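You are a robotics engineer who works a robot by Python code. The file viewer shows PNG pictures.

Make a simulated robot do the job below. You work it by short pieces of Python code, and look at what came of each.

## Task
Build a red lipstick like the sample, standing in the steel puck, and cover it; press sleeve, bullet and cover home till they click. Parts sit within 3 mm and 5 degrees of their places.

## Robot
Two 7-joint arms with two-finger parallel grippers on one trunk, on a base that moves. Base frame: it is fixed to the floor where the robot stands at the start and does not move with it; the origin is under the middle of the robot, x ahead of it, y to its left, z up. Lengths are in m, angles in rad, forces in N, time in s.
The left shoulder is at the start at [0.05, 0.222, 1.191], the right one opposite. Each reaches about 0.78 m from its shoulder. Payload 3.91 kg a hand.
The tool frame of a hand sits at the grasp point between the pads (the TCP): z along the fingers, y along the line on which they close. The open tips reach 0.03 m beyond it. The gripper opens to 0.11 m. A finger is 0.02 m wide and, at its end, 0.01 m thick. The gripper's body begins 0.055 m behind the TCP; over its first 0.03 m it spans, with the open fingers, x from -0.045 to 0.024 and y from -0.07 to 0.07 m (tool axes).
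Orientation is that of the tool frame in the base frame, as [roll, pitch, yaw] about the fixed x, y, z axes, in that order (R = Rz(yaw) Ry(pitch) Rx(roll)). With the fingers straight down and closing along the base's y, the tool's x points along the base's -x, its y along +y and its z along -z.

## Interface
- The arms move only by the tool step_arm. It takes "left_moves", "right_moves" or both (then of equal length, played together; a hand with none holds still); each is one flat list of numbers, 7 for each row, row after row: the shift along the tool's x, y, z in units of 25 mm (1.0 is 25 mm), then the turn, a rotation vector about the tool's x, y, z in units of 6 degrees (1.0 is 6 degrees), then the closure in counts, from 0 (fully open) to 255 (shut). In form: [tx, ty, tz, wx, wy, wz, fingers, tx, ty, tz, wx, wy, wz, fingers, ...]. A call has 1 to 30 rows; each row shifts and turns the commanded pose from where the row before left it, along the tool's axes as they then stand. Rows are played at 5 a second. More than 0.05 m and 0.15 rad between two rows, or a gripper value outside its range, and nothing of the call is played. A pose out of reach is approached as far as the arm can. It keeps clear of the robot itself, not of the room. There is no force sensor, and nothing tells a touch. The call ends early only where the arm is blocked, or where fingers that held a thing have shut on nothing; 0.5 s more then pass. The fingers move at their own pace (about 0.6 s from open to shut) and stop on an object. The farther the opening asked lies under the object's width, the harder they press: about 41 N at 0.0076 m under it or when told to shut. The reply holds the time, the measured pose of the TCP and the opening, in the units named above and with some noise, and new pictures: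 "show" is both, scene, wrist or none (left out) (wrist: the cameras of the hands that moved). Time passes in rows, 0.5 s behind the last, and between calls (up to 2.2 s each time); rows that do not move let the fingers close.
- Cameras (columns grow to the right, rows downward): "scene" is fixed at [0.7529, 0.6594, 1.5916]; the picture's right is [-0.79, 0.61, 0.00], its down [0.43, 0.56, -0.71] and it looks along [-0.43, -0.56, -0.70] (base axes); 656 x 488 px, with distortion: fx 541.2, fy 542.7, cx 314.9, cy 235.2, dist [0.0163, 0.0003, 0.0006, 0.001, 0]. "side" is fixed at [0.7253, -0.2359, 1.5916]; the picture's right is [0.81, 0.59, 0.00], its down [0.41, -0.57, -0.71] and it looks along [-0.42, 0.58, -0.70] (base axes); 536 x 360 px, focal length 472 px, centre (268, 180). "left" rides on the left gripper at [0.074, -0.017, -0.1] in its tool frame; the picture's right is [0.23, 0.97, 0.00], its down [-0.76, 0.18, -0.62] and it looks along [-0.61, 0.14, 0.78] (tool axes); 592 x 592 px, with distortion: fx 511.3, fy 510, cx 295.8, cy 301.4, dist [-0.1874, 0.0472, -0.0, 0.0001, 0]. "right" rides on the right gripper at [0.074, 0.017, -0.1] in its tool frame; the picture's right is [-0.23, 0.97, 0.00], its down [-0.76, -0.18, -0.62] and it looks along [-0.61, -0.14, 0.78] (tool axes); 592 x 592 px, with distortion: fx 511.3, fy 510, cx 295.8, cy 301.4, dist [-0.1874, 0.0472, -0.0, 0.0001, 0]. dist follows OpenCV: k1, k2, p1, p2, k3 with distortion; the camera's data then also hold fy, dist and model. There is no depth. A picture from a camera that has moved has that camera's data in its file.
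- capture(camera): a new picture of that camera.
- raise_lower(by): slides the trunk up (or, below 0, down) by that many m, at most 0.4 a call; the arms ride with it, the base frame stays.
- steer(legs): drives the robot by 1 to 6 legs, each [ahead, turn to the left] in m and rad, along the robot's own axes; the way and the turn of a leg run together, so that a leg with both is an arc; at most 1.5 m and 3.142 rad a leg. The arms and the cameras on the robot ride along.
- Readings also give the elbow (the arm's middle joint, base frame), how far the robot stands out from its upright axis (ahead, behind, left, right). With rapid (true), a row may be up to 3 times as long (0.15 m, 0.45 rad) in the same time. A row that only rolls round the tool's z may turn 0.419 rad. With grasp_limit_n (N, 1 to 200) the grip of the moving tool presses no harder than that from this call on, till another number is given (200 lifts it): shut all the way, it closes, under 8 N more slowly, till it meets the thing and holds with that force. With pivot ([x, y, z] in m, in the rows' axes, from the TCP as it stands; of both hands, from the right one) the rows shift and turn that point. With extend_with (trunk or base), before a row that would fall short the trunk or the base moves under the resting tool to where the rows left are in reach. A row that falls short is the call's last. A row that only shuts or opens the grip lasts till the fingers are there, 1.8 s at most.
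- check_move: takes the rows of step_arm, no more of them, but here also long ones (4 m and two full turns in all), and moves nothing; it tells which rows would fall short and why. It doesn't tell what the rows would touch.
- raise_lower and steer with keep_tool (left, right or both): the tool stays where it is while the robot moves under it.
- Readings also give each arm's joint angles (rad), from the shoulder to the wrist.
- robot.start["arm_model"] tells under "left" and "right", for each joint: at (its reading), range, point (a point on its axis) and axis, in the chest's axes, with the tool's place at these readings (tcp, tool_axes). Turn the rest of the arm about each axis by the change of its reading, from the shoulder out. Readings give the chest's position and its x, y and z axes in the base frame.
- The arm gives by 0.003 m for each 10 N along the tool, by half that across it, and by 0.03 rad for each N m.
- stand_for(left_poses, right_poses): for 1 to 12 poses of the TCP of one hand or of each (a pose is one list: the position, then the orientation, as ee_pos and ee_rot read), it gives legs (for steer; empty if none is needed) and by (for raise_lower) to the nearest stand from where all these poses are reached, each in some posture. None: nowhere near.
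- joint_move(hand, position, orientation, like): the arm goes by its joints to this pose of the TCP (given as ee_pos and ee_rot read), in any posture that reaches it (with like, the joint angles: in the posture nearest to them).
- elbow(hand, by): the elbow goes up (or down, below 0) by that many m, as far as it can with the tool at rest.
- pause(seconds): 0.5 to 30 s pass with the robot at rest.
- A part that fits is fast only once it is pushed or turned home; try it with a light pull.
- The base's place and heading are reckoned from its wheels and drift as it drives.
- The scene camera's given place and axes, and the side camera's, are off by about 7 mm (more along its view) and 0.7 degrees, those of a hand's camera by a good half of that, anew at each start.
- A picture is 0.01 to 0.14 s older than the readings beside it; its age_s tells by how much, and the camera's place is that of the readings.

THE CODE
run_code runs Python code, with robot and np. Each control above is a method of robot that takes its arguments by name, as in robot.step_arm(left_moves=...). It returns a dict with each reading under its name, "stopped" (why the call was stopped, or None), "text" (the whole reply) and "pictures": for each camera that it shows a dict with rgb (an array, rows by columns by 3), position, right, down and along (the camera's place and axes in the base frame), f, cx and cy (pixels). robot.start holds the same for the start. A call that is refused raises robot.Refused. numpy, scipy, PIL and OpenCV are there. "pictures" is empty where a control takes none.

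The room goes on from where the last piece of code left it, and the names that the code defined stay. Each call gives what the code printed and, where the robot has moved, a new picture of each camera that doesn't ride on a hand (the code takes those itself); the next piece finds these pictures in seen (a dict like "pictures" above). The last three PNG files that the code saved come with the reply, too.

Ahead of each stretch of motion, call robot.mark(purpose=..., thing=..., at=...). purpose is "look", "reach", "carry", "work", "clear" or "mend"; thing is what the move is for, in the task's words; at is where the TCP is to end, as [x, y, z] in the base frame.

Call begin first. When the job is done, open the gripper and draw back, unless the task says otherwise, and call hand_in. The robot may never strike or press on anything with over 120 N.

Request:
begin()

```text
The code runs in /workdir/runs/start0.
time: 0.0
left_ee_pos: [0.2577, 0.3591, 1.1971]
left_ee_rot: [3.141, 0.003, -3.14]
left_width: 0.1098
left_joint angles: [0.466, 2.094, 0.009, 2.143, 2.25, -1.71, 0.499]
left_elbow: [-0.0017, 0.4799, 1.3359]
right_ee_pos: [0.3414, -0.0034, 1.2366]
right_ee_rot: [3.141, 0.0, 3.141]
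right_width: 0.1101
right_joint angles: [2.178, 0.26, -1.487, 1.618, 2.178, -1.759, 1.443]
right_elbow: [0.2904, -0.2798, 1.3612]
trunk travel left (down, up): [-0.433, 0.049]
robot x, y, heading: [0.0003, 0.003, -0.005]
stands out: [0.387, 0.293, 0.553, 0.335]
chest position: [0.0003, 0.0001, 1.1922]
chest axes: [[1.0, 0.0, 0.0], [0.0, 1.0, 0.0], [0.0, 0.0, 1.0]]
at 0 s; pictures: scene, side
```

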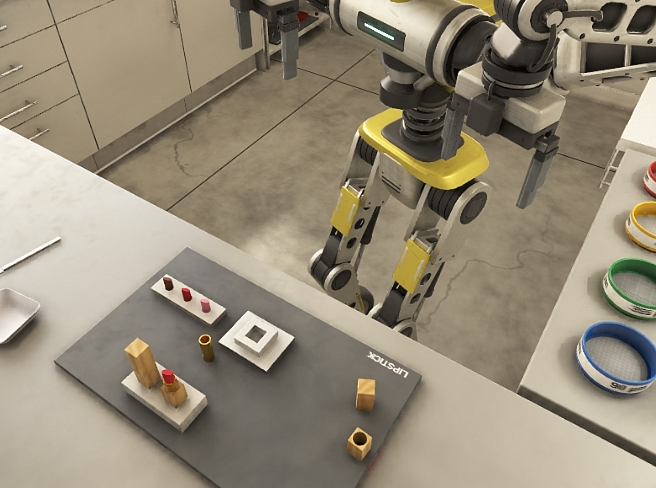

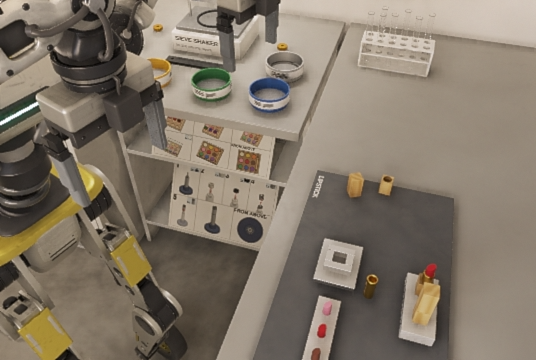

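```python
from PIL import Image
import cv2
print(robot.start.keys())
print(robot.start['arm_model'])
P={}
for c in ['scene','side','left','right']:
    r=robot.capture(camera=c)
    P[c]=r['pictures'][c]
    print(c,{k:v for k,v in P[c].items() if k!='rgb'})
def crop(p,box,s,name):
    im=Image.fromarray(np.asarray(p['rgb']).astype(np.uint8)).crop(box)
    im=im.resize((im.width*s,im.height*s),Image.BICUBIC); im.save(name)
crop(P['scene'],(100,250,420,480),4,'a.png')
crop(P['side'],(280,150,480,360),5,'b.png')
Image.fromarray(np.hstack([P['left']['rgb'],P['right']['rgb']]).astype(np.uint8)).save('c.png')
```

```text
dict_keys(['stopped', 'text', 'time', 'left_ee_pos', 'left_ee_rot', 'left_width', 'left_joint angles', 'left_elbow', 'right_ee_pos', 'right_ee_rot', 'right_width', 'right_joint angles', 'right_elbow', 'trunk travel left (down, up)', 'robot x, y, heading', 'stands out', 'chest position', 'chest axes', 'pictures', 'arm_model'])
{'left': {'at': [0.46635, 2.09527, 0.00925, 2.14379, 2.24973, -1.7113, 0.49934], 'range': [[-1.15192, 2.96706], [-0.40143, 2.56563], [-2.56563, 2.56563], [0.03491, 2.51327], [-2.86234, 2.86234], [-2.00713, 2.00713], [-3.00197, 3.00197]], 'point': [[0.05, 0.1578, 0.0], [0.05, 0.2222, 0.0], [0.0299, 0.2995, 0.0399], [0.0008, 0.4798, 0.1422], [0.0868, 0.4506, 0.1677], [0.2571, 0.358, 0.1954], [0.2572, 0.358, 0.1404]], 'axis': [[0.0, -1.0, 0.0], [0.8932, 0.0, 0.4496], [0.2251, -0.8656, -0.4472], [0.3975, 0.5007, -0.769], [-0.8696, 0.4732, -0.1413], [-0.4777, -0.8785, -0.0022], [-0.0023, -0.0013, 1.0]], 'slides': [False, False, False, False, False, False, False], 'tcp': [0.2575, 0.3582, 0.0054], 'tool_axes': [[-1.0, -0.0013, -0.0023], [-0.0013, 1.0, 0.0013], [0.0023, 0.0013, -1.0]]}, 'right': {'at': [2.17817, 0.26023, -1.48702, 1.61722, 2.17817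, -1.75999, 1.44391], 'range': [[-1.15192, 2.96706], [-0.40143, 2.56563], [-2.56563, 2.56563], [0.03491, 2.51327], [-2.86234, 2.86234], [-2.00713, 2.00713], [-3.00197, 3.00197]], 'point': [[0.05, -0.1578, 0.0], [0.05, -0.2222, 0.0], [0.1208, -0.2452, 0.0492], [0.2894, -0.2795, 0.1684], [0.317, -0.194, 0.1971], [0.3416, -0.0033, 0.2341], [0.3416, -0.0033, 0.1791]], 'axis': [[0.0, -1.0, 0.0], [0.5708, 0.0, -0.8211], [0.7935, -0.2573, 0.5515], [-0.5864, -0.0808, 0.806], [0.1257, 0.9739, 0.1891], [0.9918, -0.1281, 0.0006], [0.0007, 0.001, -1.0]], 'slides': [False, False, False, False, False, False, False], 'tcp': [0.3417, -0.0031, 0.0441], 'tool_axes': [[-1.0, 0.0016, -0.0007], [0.0016, 1.0, 0.001], [0.0007, 0.001, -1.0]]}}
scene {'position': array([0.7529, 0.6594, 1.5916]), 'right': array([-0.7918,  0.6108,  0.    ]), 'down': array([ 0.4299,  0.5573, -0.7103]), 'along': array([-0.4339, -0.5625, -0.7039]), 'f': 541.2, 'cx': 314.9, 'cy': 235.2, 'fy': 542.7, 'dist': array([0.0163, 0.0003, 0.0006, 0.001 , 0.    ]), 'model': 'radial', 'age_s': 0.06}
side {'position': array([ 0.7253, -0.2359,  1.5916]), 'right': array([0.8085, 0.5886, 0.    ]), 'down': array([ 0.4137, -0.5682, -0.7113]), 'along': array([-0.4187,  0.5751, -0.7029]), 'f': 472.2, 'cx': 268.0, 'cy': 180.0, 'age_s': 0.103}
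left {'position': array([0.1835, 0.3421, 1.2958]), 'right': array([-2.280e-01,  9.737e-01,  4.000e-04]), 'down': array([0.7596, 0.1776, 0.6258]), 'along': array([ 0.6092,  0.1429, -0.78  ]), 'f': 511.3, 'cx': 295.8, 'cy': 301.4, 'fy': 510.0, 'dist': array([-1.874e-01,  4.720e-02, -0.000e+00,  1.000e-04,  0.000e+00]), 'model': 'radial', 'age_s': 0.038}
right {'position': array([0.2673, 0.0148, 1.3368]), 'right': array([0.2293, 0.9734, 0.002 ]), 'down': array([ 0.761 , -0.1806,  0.6231]), 'along': array([ 0.6068, -0.1414, -0.7822]), 'f': 511.3, 'cx': 295.8, 'cy': 301.4, 'fy': 510.0, 'dist': array([-1.874e-01,  4.720e-02, -0.000e+00,  1.000e-04,  0.000e+00]), 'model': 'radial', 'age_s': 0.02}
at 0 s; pictures: a.png, b.png, c.png
```

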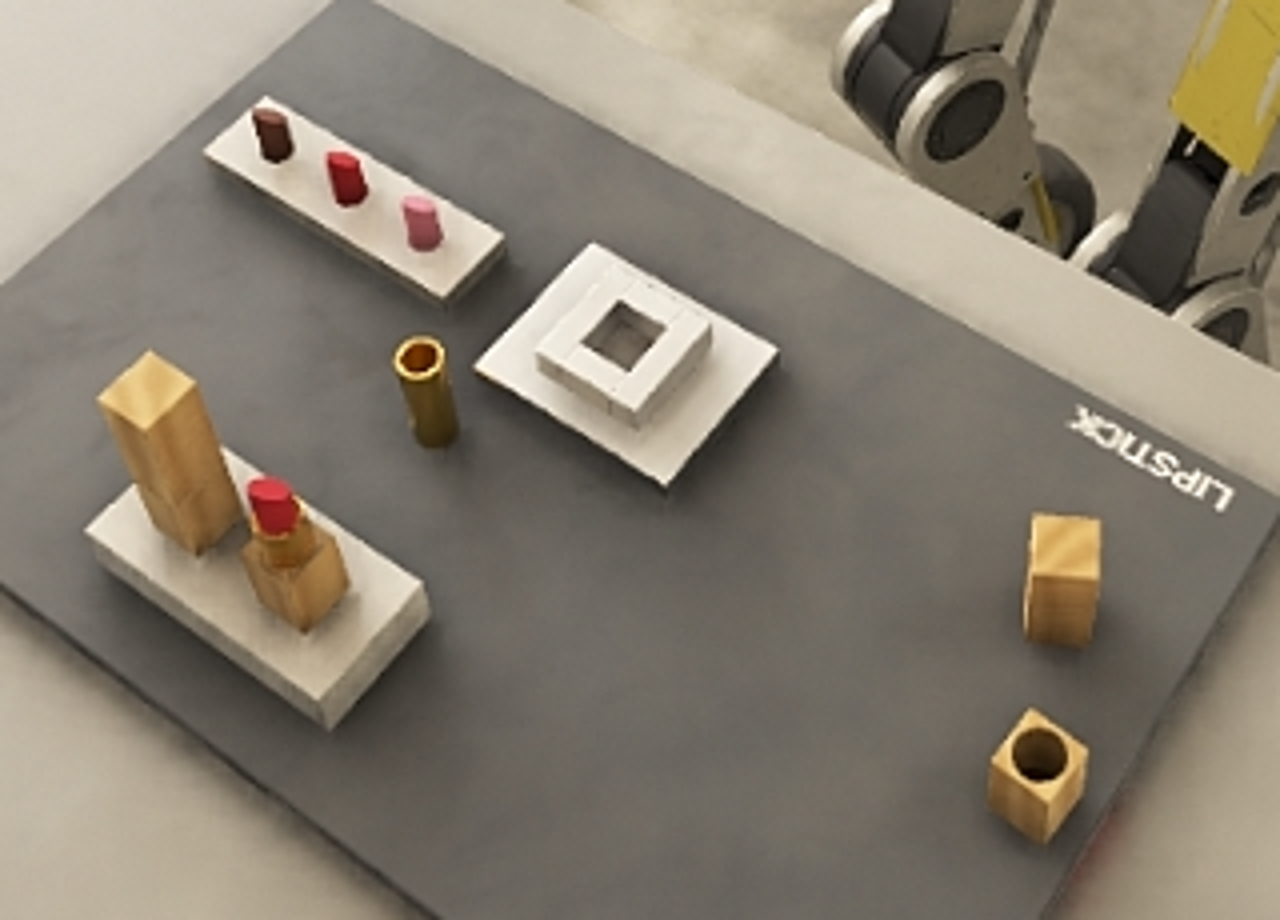

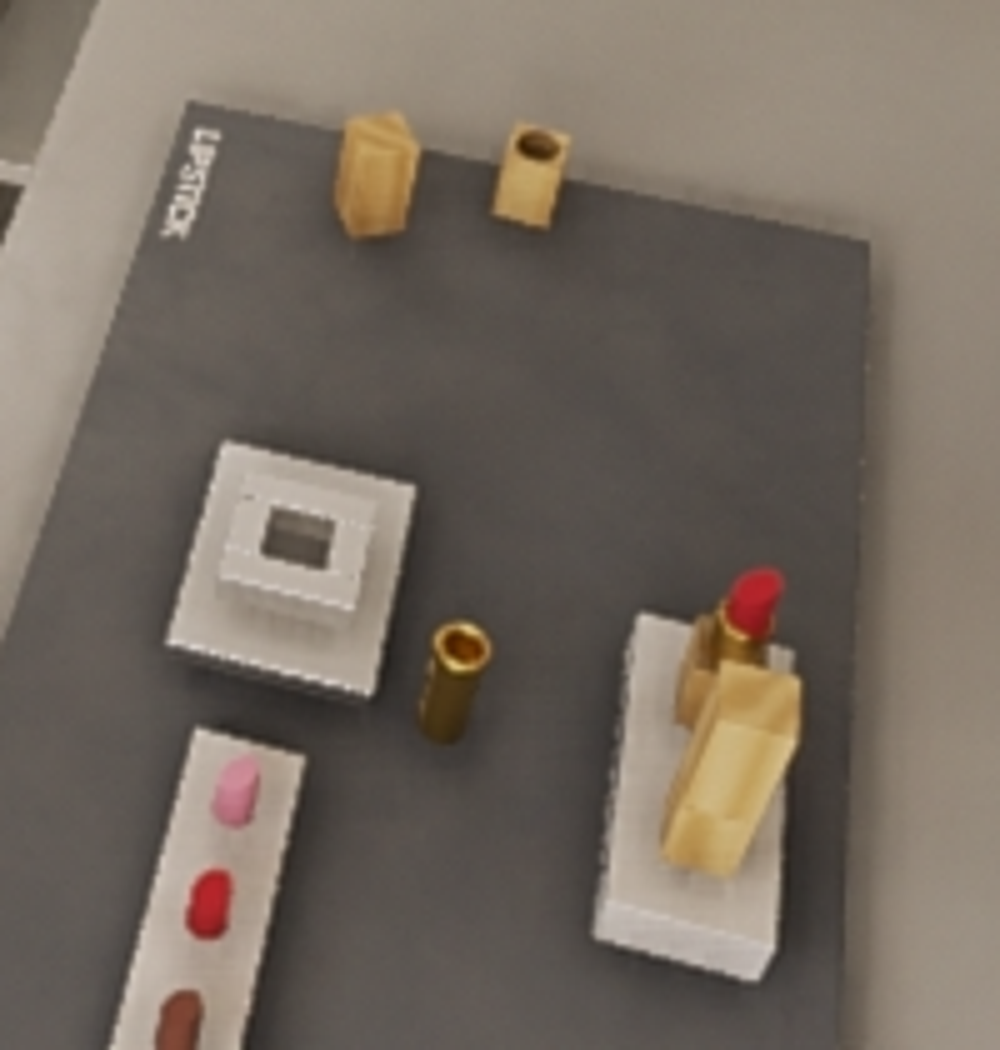

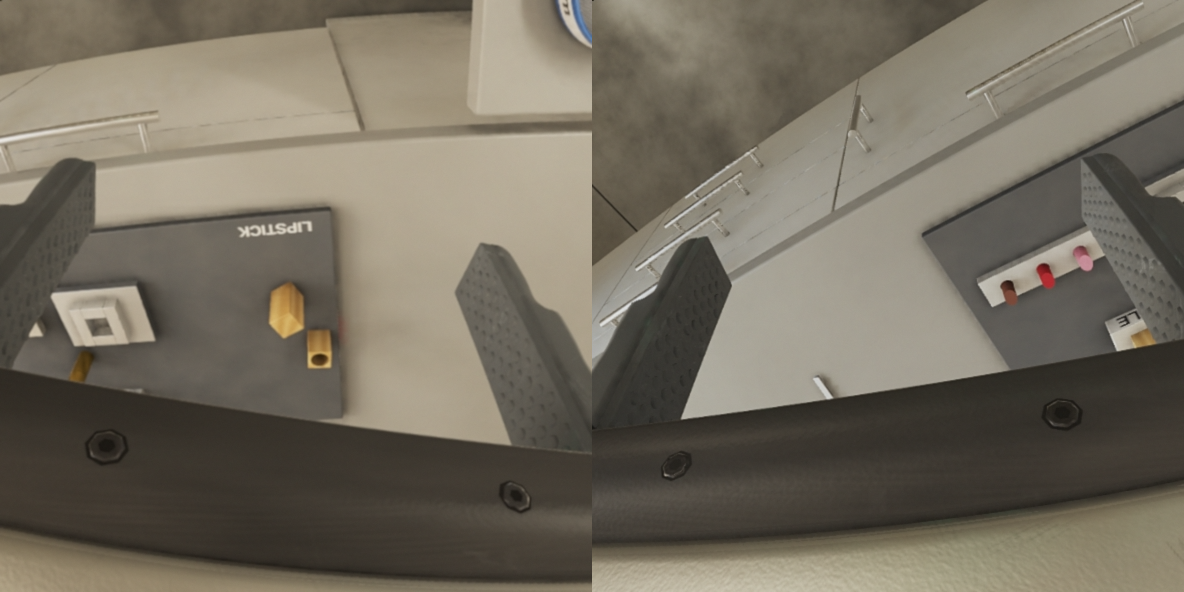

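```python
from scipy.spatial.transform import Rotation as Rot
from scipy.optimize import least_squares
from PIL import ImageDraw
def avgcap(c,n=6):
    ps=[robot.capture(camera=c) for i in range(n)]
    p=dict(ps[-1]['pictures'][c])
    p['rgb']=np.mean([np.asarray(q['pictures'][c]['rgb'],float) for q in ps],0)
    for k in ['position','right','down','along']:
        p[k]=np.mean([q['pictures'][c][k] for q in ps],0)
    p['reply']={k:v for k,v in ps[-1].items() if k!='pictures'}
    return p
def camR(p): 
    R=np.array([p['right'],p['down'],p['along']],float)
    u,s,vt=np.linalg.svd(R); return u@vt
def K(p): return np.array([[p['f'],0,p['cx']],[0,p.get('fy',p['f']),p['cy']],[0,0,1.]])
def D(p): return np.array(p.get('dist',np.zeros(5)),float)
def proj(p,X):
    X=np.atleast_2d(np.array(X,float)); Xc=(X-p['position'])@camR(p).T
    return cv2.projectPoints(Xc,np.zeros(3),np.zeros(3),K(p),D(p))[0].reshape(-1,2)
def ray(p,uv):
    n=cv2.undistortPointsIter(np.array(uv,float).reshape(1,1,2),K(p),D(p),None,None,(3,50,1e-9)).ravel()
    d=camR(p).T@np.array([n[0],n[1],1.]); return d/np.linalg.norm(d)
def onz(p,uv,z):
    d=ray(p,uv); return p['position']+d*(z-p['position'][2])/d[2]
def tri(obs):
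    A=np.zeros((3,3));b=np.zeros(3)
    for p,uv in obs:
        d=ray(p,uv);M=np.eye(3)-np.outer(d,d);A+=M;b+=M@p['position']
    X=np.linalg.solve(A,b)
    return X,[np.round(proj(p,X)[0]-uv,1) for p,uv in obs]
def zoom(p,box,s,name=None,grid=10,pts=None,lines=None,gamma=1.0):
    a=np.clip(np.asarray(p['rgb'],float),0,255)
    a=(255*(a/255)**gamma).astype(np.uint8)
    im=Image.fromarray(a).crop(box)
    im=im.resize((im.width*s,im.height*s),Image.BICUBIC)
    d=ImageDraw.Draw(im)
    T=lambda u,v:((u-box[0]+.5)*s,(v-box[1]+.5)*s)
    if grid:
        for u in range((box[0]//grid+1)*grid,box[2],grid):
            x=T(u,0)[0]; d.line([(x,0),(x,8)],fill=(0,255,255)); d.text((x-8,9),str(u),fill=(0,255,255))
        for v in range((box[1]//grid+1)*grid,box[3],grid):
            y=T(0,v)[1]; d.line([(0,y),(8,y)],fill=(0,255,255)); d.text((10,y-5),str(v),fill=(0,255,255))
    if pts is not None:
        for u,v in pts:
            x,y=T(u,v); d.ellipse([x-1.5,y-1.5,x+1.5,y+1.5],fill=(0,255,0))
    if lines is not None:
        for L in lines:
            d.line([T(u,v) for u,v in L],fill=(0,255,0),width=1)
    if name: im.save(name)
    return im
P0={c:avgcap(c,8) for c in ['scene','side','left','right']}
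print(P0['left']['reply'])
zoom(P0['scene'],(110,260,310,440),6,'a.png')
zoom(P0['side'],(290,220,460,360),7,'b.png')
zoom(P0['left'],(20,190,360,430),4,'c.png',grid=20)
```

```text
{'stopped': None, 'text': 'taken', 'taken': ''}
at 0 s; pictures: a.png, b.png, c.png
```

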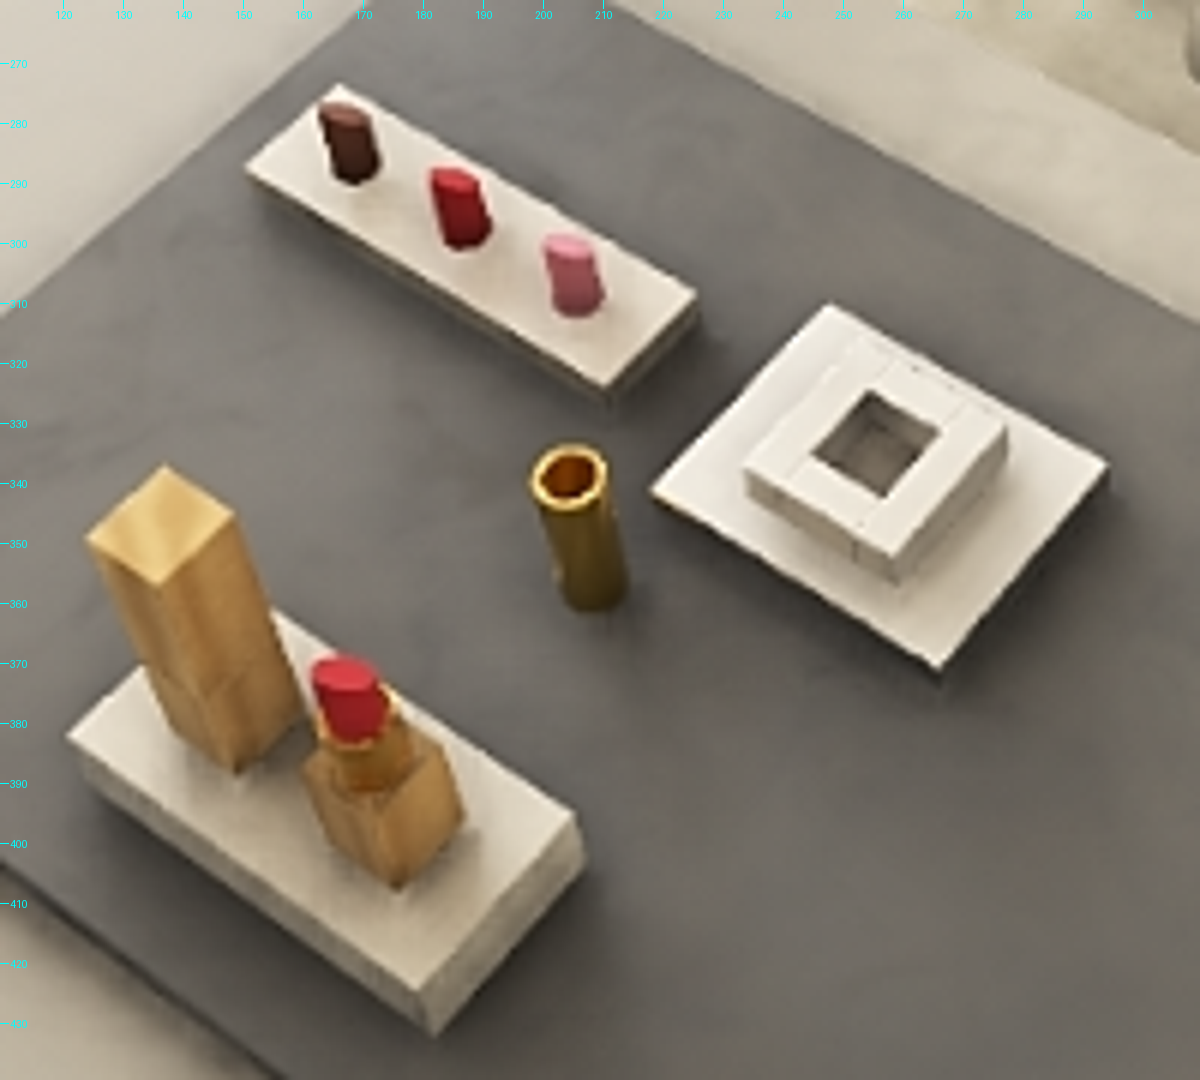

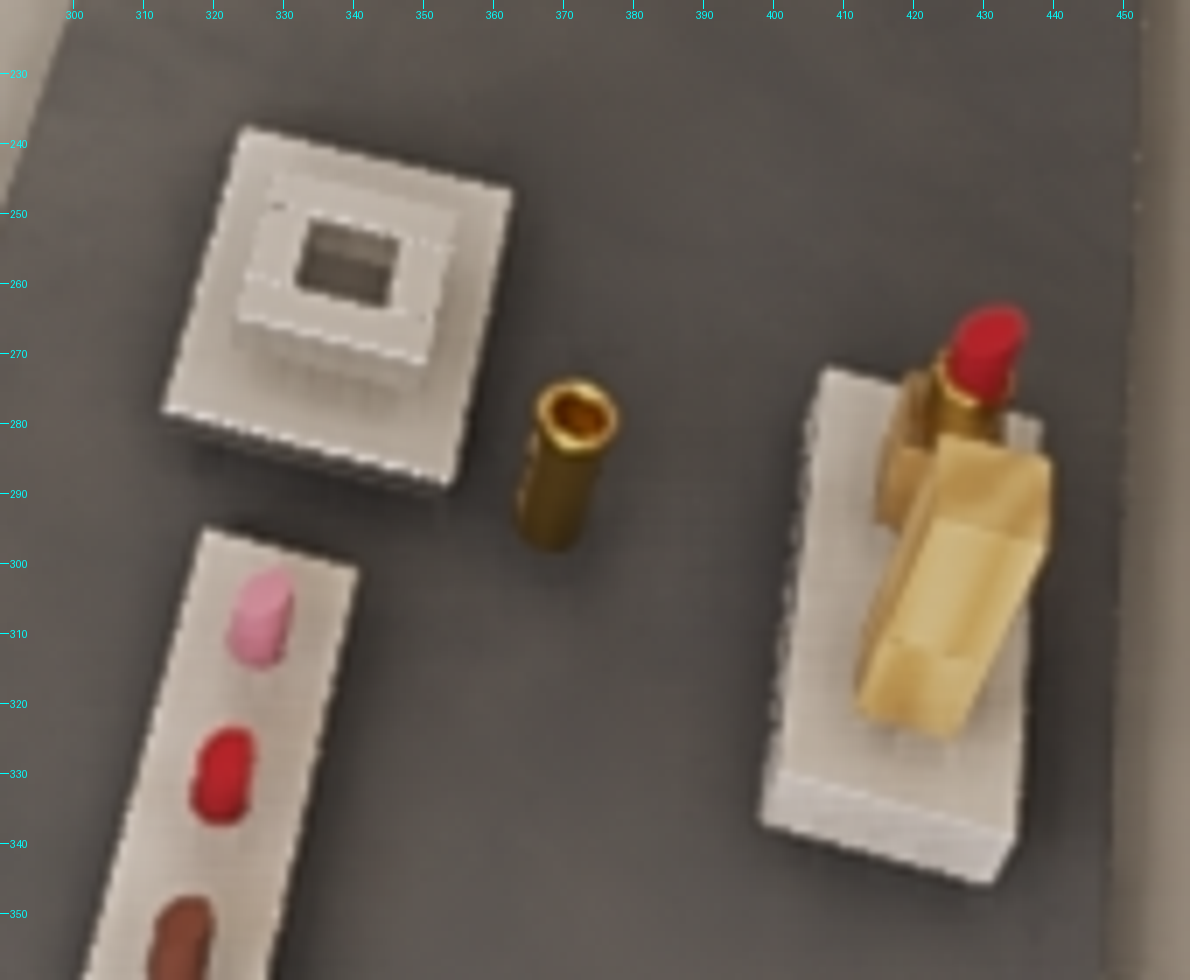

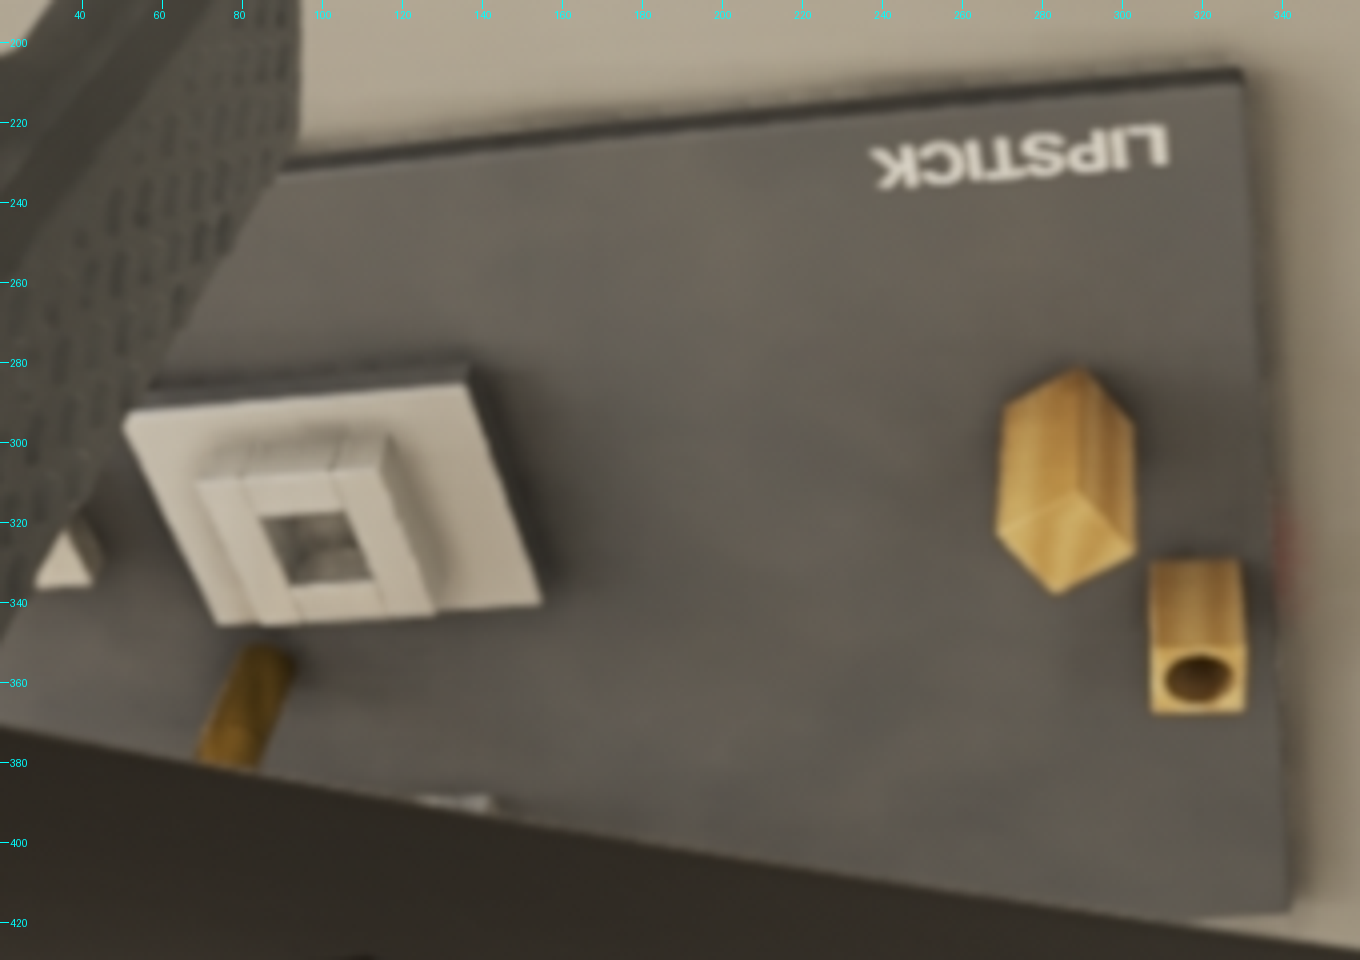

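```python
zoom(P0['scene'],(330,360,430,470),9,'a.png')
zoom(P0['side'],(305,160,465,210),8,'b.png')
zoom(P0['right'],(320,150,592,380),5,'c.png',grid=20)
```

```text
at 0 s; pictures: a.png, b.png, c.png
```

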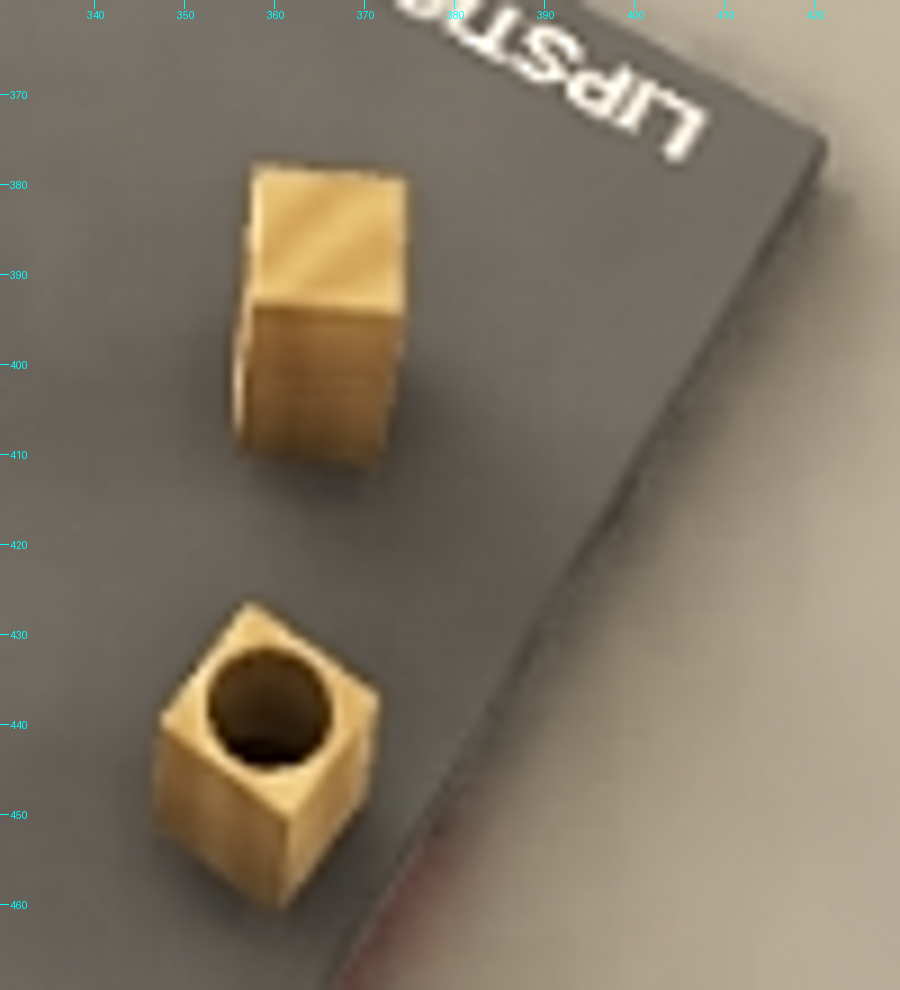

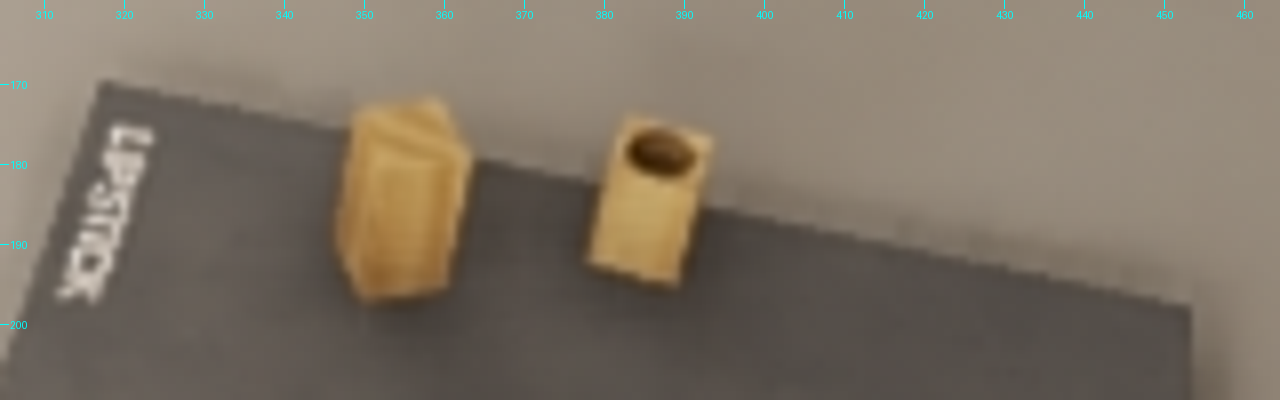

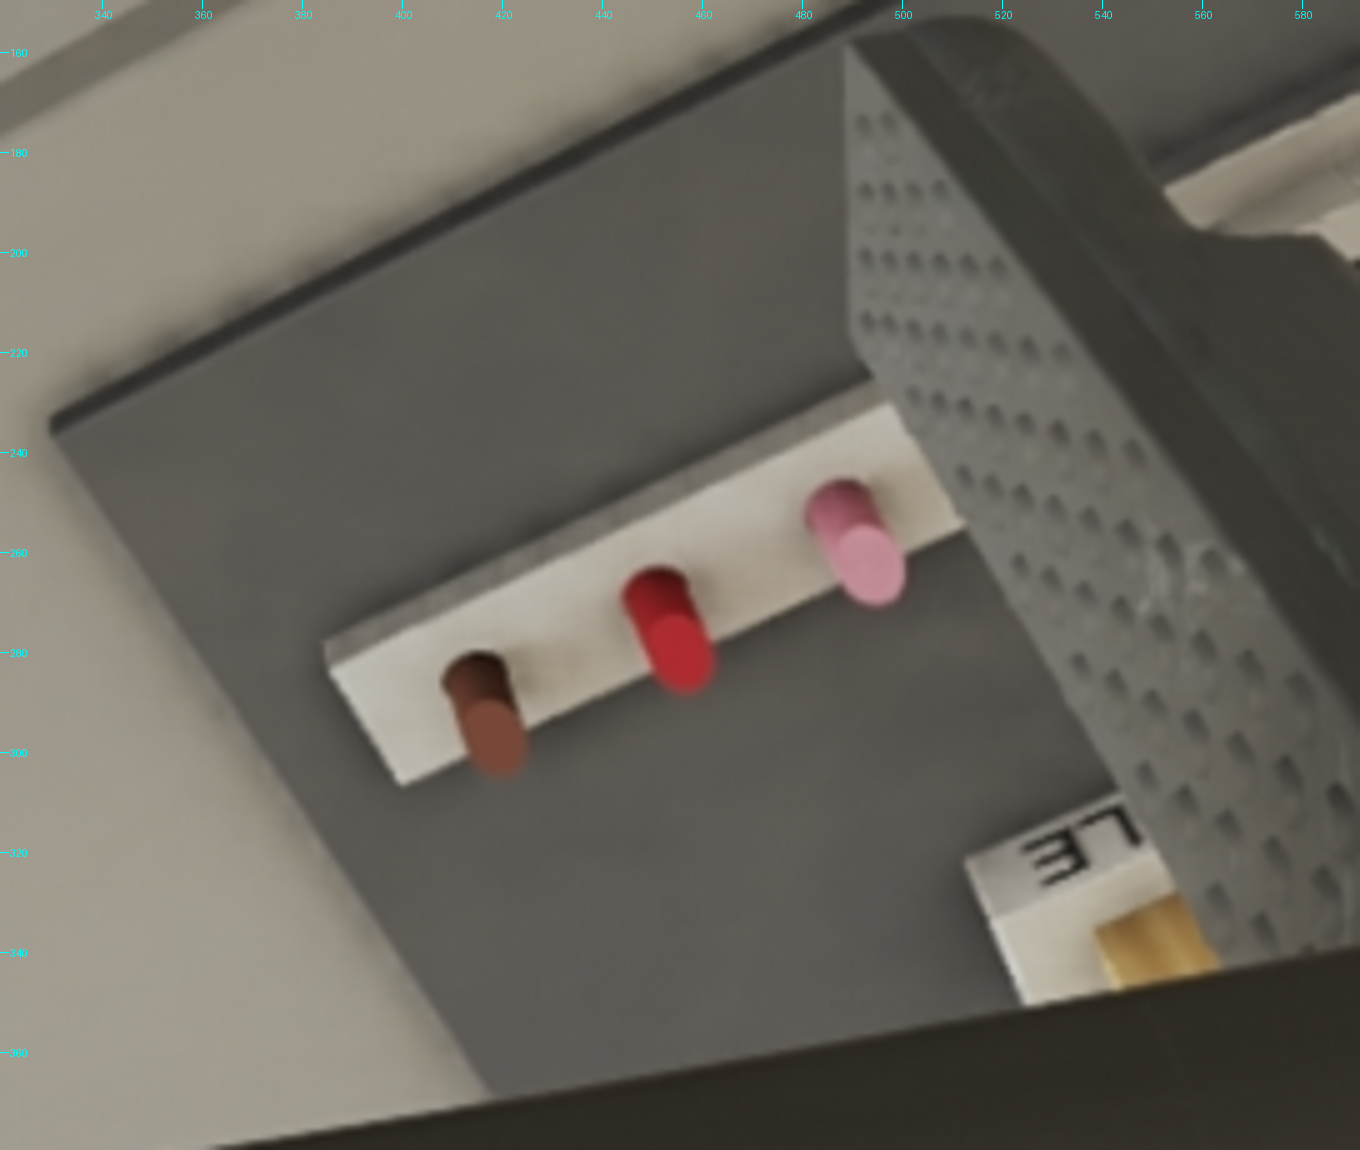

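```python
np.set_printoptions(precision=4,suppress=True,linewidth=150)
def Z(box,s): return lambda x,y: np.array([box[0]+x/s-.5,box[1]+y/s-.5])
sa=Z((110,260),6); sb=Z((330,360),9); da=Z((290,220),7); db=Z((305,160),8); la=Z((20,190),4); ra=Z((320,150),5)
OBS={
# puck plate corners: (-x,-y),( -x,+y),(+x,+y),(+x,-y)
'pl_mm':{'scene':sa(829,303),'side':da(160,411),'left':la(118,413)},
'pl_mp':{'scene':sa(1110,464),'side':da(243,125),'left':la(465,383)},
'pl_pp':{'scene':sa(939,670),'side':da(514,188),'left':la(543,603)},
'pl_pm':{'scene':sa(649,489),'side':da(452,487),'left':la(218,626)},
'h_mm':{'scene':sa(872,389),'side':da(294,289),'left':la(260,517)},
'h_mp':{'scene':sa(942,432),'side':da(309,218),'left':la(345,510)},
'h_pp':{'scene':sa(884,499),'side':da(401,238),'left':la(375,582)},
'h_pm':{'scene':sa(811,455),'side':da(388,310),'left':la(292,588)},
'b_mm':{'scene':sb(249,600),'side':db(612,167),'left':la(1151,648)},
'b_mp':{'scene':sb(381,697),'side':db(625,115),'left':la(1245,645)},
'b_pp':{'scene':sb(290,818),'side':db(714,136),'left':la(1245,711)},
'b_pm':{'scene':sb(159,717),'side':db(703,189),'left':la(1152,713)},
'bb_mm':{'side':db(586,264),'left':la(1149,561)},
'bb_pm':{'scene':sb(152,826),'side':db(679,290)},
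'c_a':{'scene':sb(253,164),'side':db(370,166),'left':la(1077,491)},
'c_b':{'scene':sb(407,178),'side':db(354,106),'left':la(1137,551)},
'c_c':{'scene':sb(404,313),'side':db(440,97),'left':la(1056,596)},
'c_d':{'scene':sb(251,299),'side':db(473,152),'left':la(996,534)},
'm_mp':{'scene':sb(826,140),'side':db(101,80),'left':la(1243,82)},
'm_pp':{'side':db(1191,308),'left':la(1290,911)},
'r_mm':{'scene':sa(339,84),'right':ra(329,672)},
'r_pm':{'scene':sa(244,167),'right':ra(402,786)},
'r_mp':{'scene':sa(698,292),'side':da(204,527)},
'r_pp':{'scene':sa(606,389),'side':da(359,568),'left':la(92,584)},
'sl_top':{'scene':sa(569,476),'side':da(577,415)},
'sc_mm':{'scene':sa(165,464),'side':da(925,520)},
'sc_mp':{'scene':sa(236,513),'side':da(940,434)},
'sc_pp':{'scene':sa(158,586),'side':da(1052,458)},
'sc_pm':{'scene':sa(86,538),'side':da(1045,545)},
'sp_mp':{'scene':sa(575,816),'side':da(824,366)},
'sp_pp':{'scene':sa(420,990),'side':da(1043,421)},
'sp_pm':{'scene':sa(66,736),'side':da(1017,833)},
'sp_mm':{'side':da(777,771),'right':ra(995,920)},
}
for k,o in OBS.items():
    X,e=tri([(P0[c],uv) for c,uv in o.items()]); print(k,X,e)
```

```text
pl_mm [0.5206 0.1763 0.9126] [array([-3.5, -2.5]), array([ 1.2, -1.3]), array([ 4.2, -4.7])]
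pl_mp [0.4919 0.2627 0.9129] [array([-3.3, -2.3]), array([ 1.2, -1. ]), array([ 4. , -4.4])]
pl_pp [0.5587 0.2855 0.9138] [array([-3.4, -2.5]), array([ 1.1, -1.1]), array([ 3.7, -4.1])]
pl_pm [0.5878 0.1986 0.9138] [array([-3.8, -2.4]), array([ 1.1, -1.6]), array([ 3.5, -4.6])]
h_mm [0.5323 0.2165 0.9276] [array([-3.8, -2.2]), array([ 1. , -1.6]), array([ 3.8, -4.8])]
h_mp [0.5251 0.2376 0.9272] [array([-3.6, -2.4]), array([ 1.4, -1.4]), array([ 3.7, -5. ])]
h_pp [0.5469 0.2453 0.9276] [array([-3.5, -2.7]), array([ 1.5, -1.3]), array([ 3.8, -4.9])]
h_pm [0.5545 0.2241 0.9279] [array([-3.6, -2.4]), array([ 1.1, -1.4]), array([ 3.7, -4.6])]
b_mm [0.5172 0.4349 0.9362] [array([-3.3, -2.4]), array([ 1.6, -0.9]), array([ 3. , -4.1])]
b_mp [0.5113 0.4564 0.9349] [array([-3.3, -2.4]), array([ 2. , -1.2]), array([ 2.3, -4.9])]
b_pp [0.5328 0.462  0.9358] [array([-3.1, -2.3]), array([ 2. , -1.3]), array([ 1.9, -4.8])]
b_pm [0.5386 0.4404 0.937 ] [array([-3.4, -2.3]), array([ 1.5, -1. ]), array([ 2.9, -4. ])]
bb_mm [0.5177 0.4298 0.9068] [array([ 1.5, -1.1]), array([-2.1, -2.8])]
bb_pm [0.5353 0.4431 0.8945] [array([-0.5,  0.5]), array([-0.4, -0.3])]
c_a [0.4714 0.3955 0.9426] [array([3.3, 1.7]), array([ 2.1, -1.4]), array([-8.3, -2.9])]
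c_b [0.4638 0.4094 0.9555] [array([-1.9, -0.6]), array([ 5. , -4.1]), array([ -6.2, -12.2])]
c_c [0.4804 0.4128 0.9565] [array([-9.3, -7.3]), array([ 2.7, -0.9]), array([13.4, -8.3])]
c_d [0.489  0.3996 0.9444] [array([-4.4, -4.5]), array([-1.6,  2.3]), array([12.3,  2.7])]
m_mp [0.3809 0.4215 0.8999] [array([-2.8, -1.5]), array([ 1.7, -0.7]), array([ 2.6, -4.8])]
m_pp [0.646  0.5054 0.9066] [array([ 1.4, -1.3]), array([-1.8, -2.5])]
r_mm [0.5885 0.0363 0.9164] [array([-2.3, -1. ]), array([ 1.9, -3.3])]
r_pm [0.6221 0.0478 0.9166] [array([-2.3, -1. ]), array([ 1.8, -3.2])]
r_mp [0.5432 0.1555 0.9065] [array([-0.5,  0.4]), array([-0.5, -0.4])]
r_pp [0.5808 0.1655 0.9143] [array([-3.6, -2.7]), array([ 0.7, -1.3]), array([ 4.4, -4.1])]
sl_top [0.6068 0.2105 0.9428] [array([-0.6,  0.4]), array([-0.5, -0.4])]
sc_mm [0.6869 0.1918 0.9978] [array([-0.3,  0.2]), array([-0.3, -0.2])]
sc_mp [0.6807 0.2131 0.998 ] [array([-0.7,  0.4]), array([-0.6, -0.4])]
sc_pp [0.7018 0.2205 0.999 ] [array([-0.8,  0.5]), array([-0.7, -0.4])]
sc_pm [0.7087 0.1999 0.9989] [array([-0.6,  0.3]), array([-0.5, -0.3])]
sp_mp [0.6449 0.2749 0.9184] [array([-0.3,  0.2]), array([-0.2, -0.2])]
sp_pp [0.6929 0.2907 0.919 ] [array([-0.9,  0.6]), array([-0.7, -0.4])]
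sp_pm [0.7284 0.1864 0.9202] [array([-0.7,  0.4]), array([-0.6, -0.4])]
sp_mm [0.6826 0.1683 0.9296] [array([ 1.7, -2.2]), array([-3.6, -1.1])]
at 0 s; pictures: none, as the robot has not moved
```

```python
OBS['c_a']['left']=la(996,534);OBS['c_b']['left']=la(1077,491);OBS['c_c']['left']=la(1137,551);OBS['c_d']['left']=la(1056,596)
ps=[robot.capture(camera='left')['pictures']['left'] for i in range(10)]
for k in ['position','right','down','along']:
    print(k,np.mean([p[k] for p in ps],0),np.std([p[k] for p in ps],0))
print(ps[0].keys(), ps[0]['position'].tolist())
S=robot.start
def RE(e): return Rot.from_euler('xyz',e).as_matrix()
p0=np.array(S['left_ee_pos']);R0=RE(S['left_ee_rot'])
print(S['left_ee_pos'],S['left_ee_rot'])
print(R0.T@(P0['left']['position']-p0), camR(P0['left'])@R0)
L=[]
for sy in (-1,1):
    pts=np.array([[-.01,sy*.055,-.03],[-.01,sy*.055,.03],[.01,sy*.055,.03],[.01,sy*.055,-.03]])
    L.append(proj(P0['left'],pts@R0.T+p0))
print(L)
zoom(P0['left'],(0,0,592,592),2,'a.png',grid=50,lines=L,gamma=.7)
zoom(P0['left'],(0,140,130,390),5,'b.png',grid=10,gamma=.6)
zoom(P0['left'],(440,220,592,460),5,'c.png',grid=10,gamma=.6)
```

```text
position [0.1835 0.3421 1.2958] [0. 0. 0.]
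right [-0.228   0.9737  0.0004] [0. 0. 0.]
down [0.7596 0.1776 0.6258] [0. 0. 0.]
along [ 0.6092  0.1429 -0.78  ] [0. 0. 0.]
dict_keys(['position', 'right', 'down', 'along', 'f', 'cx', 'cy', 'fy', 'dist', 'model', 'age_s', 'rgb']) [0.1835, 0.3421, 1.2958]
[0.2577, 0.3591, 1.1971] [3.141, 0.003, -3.14]
[ 0.0739 -0.0168 -0.0989] [[ 0.2264  0.974  -0.0005]
 [-0.7617  0.1767 -0.6234]
 [-0.6071  0.1415  0.7819]]
[array([[ 23.6446, 370.025 ],
       [105.4135, 223.1055],
       [106.8193, 161.3549],
       [ 11.2676, 295.7875]]), array([[511.1048, 443.3228],
       [453.5938, 289.8101],
       [479.7854, 238.5488],
       [556.1328, 387.6558]])]
at 0 s; pictures: a.png, b.png, c.png
```

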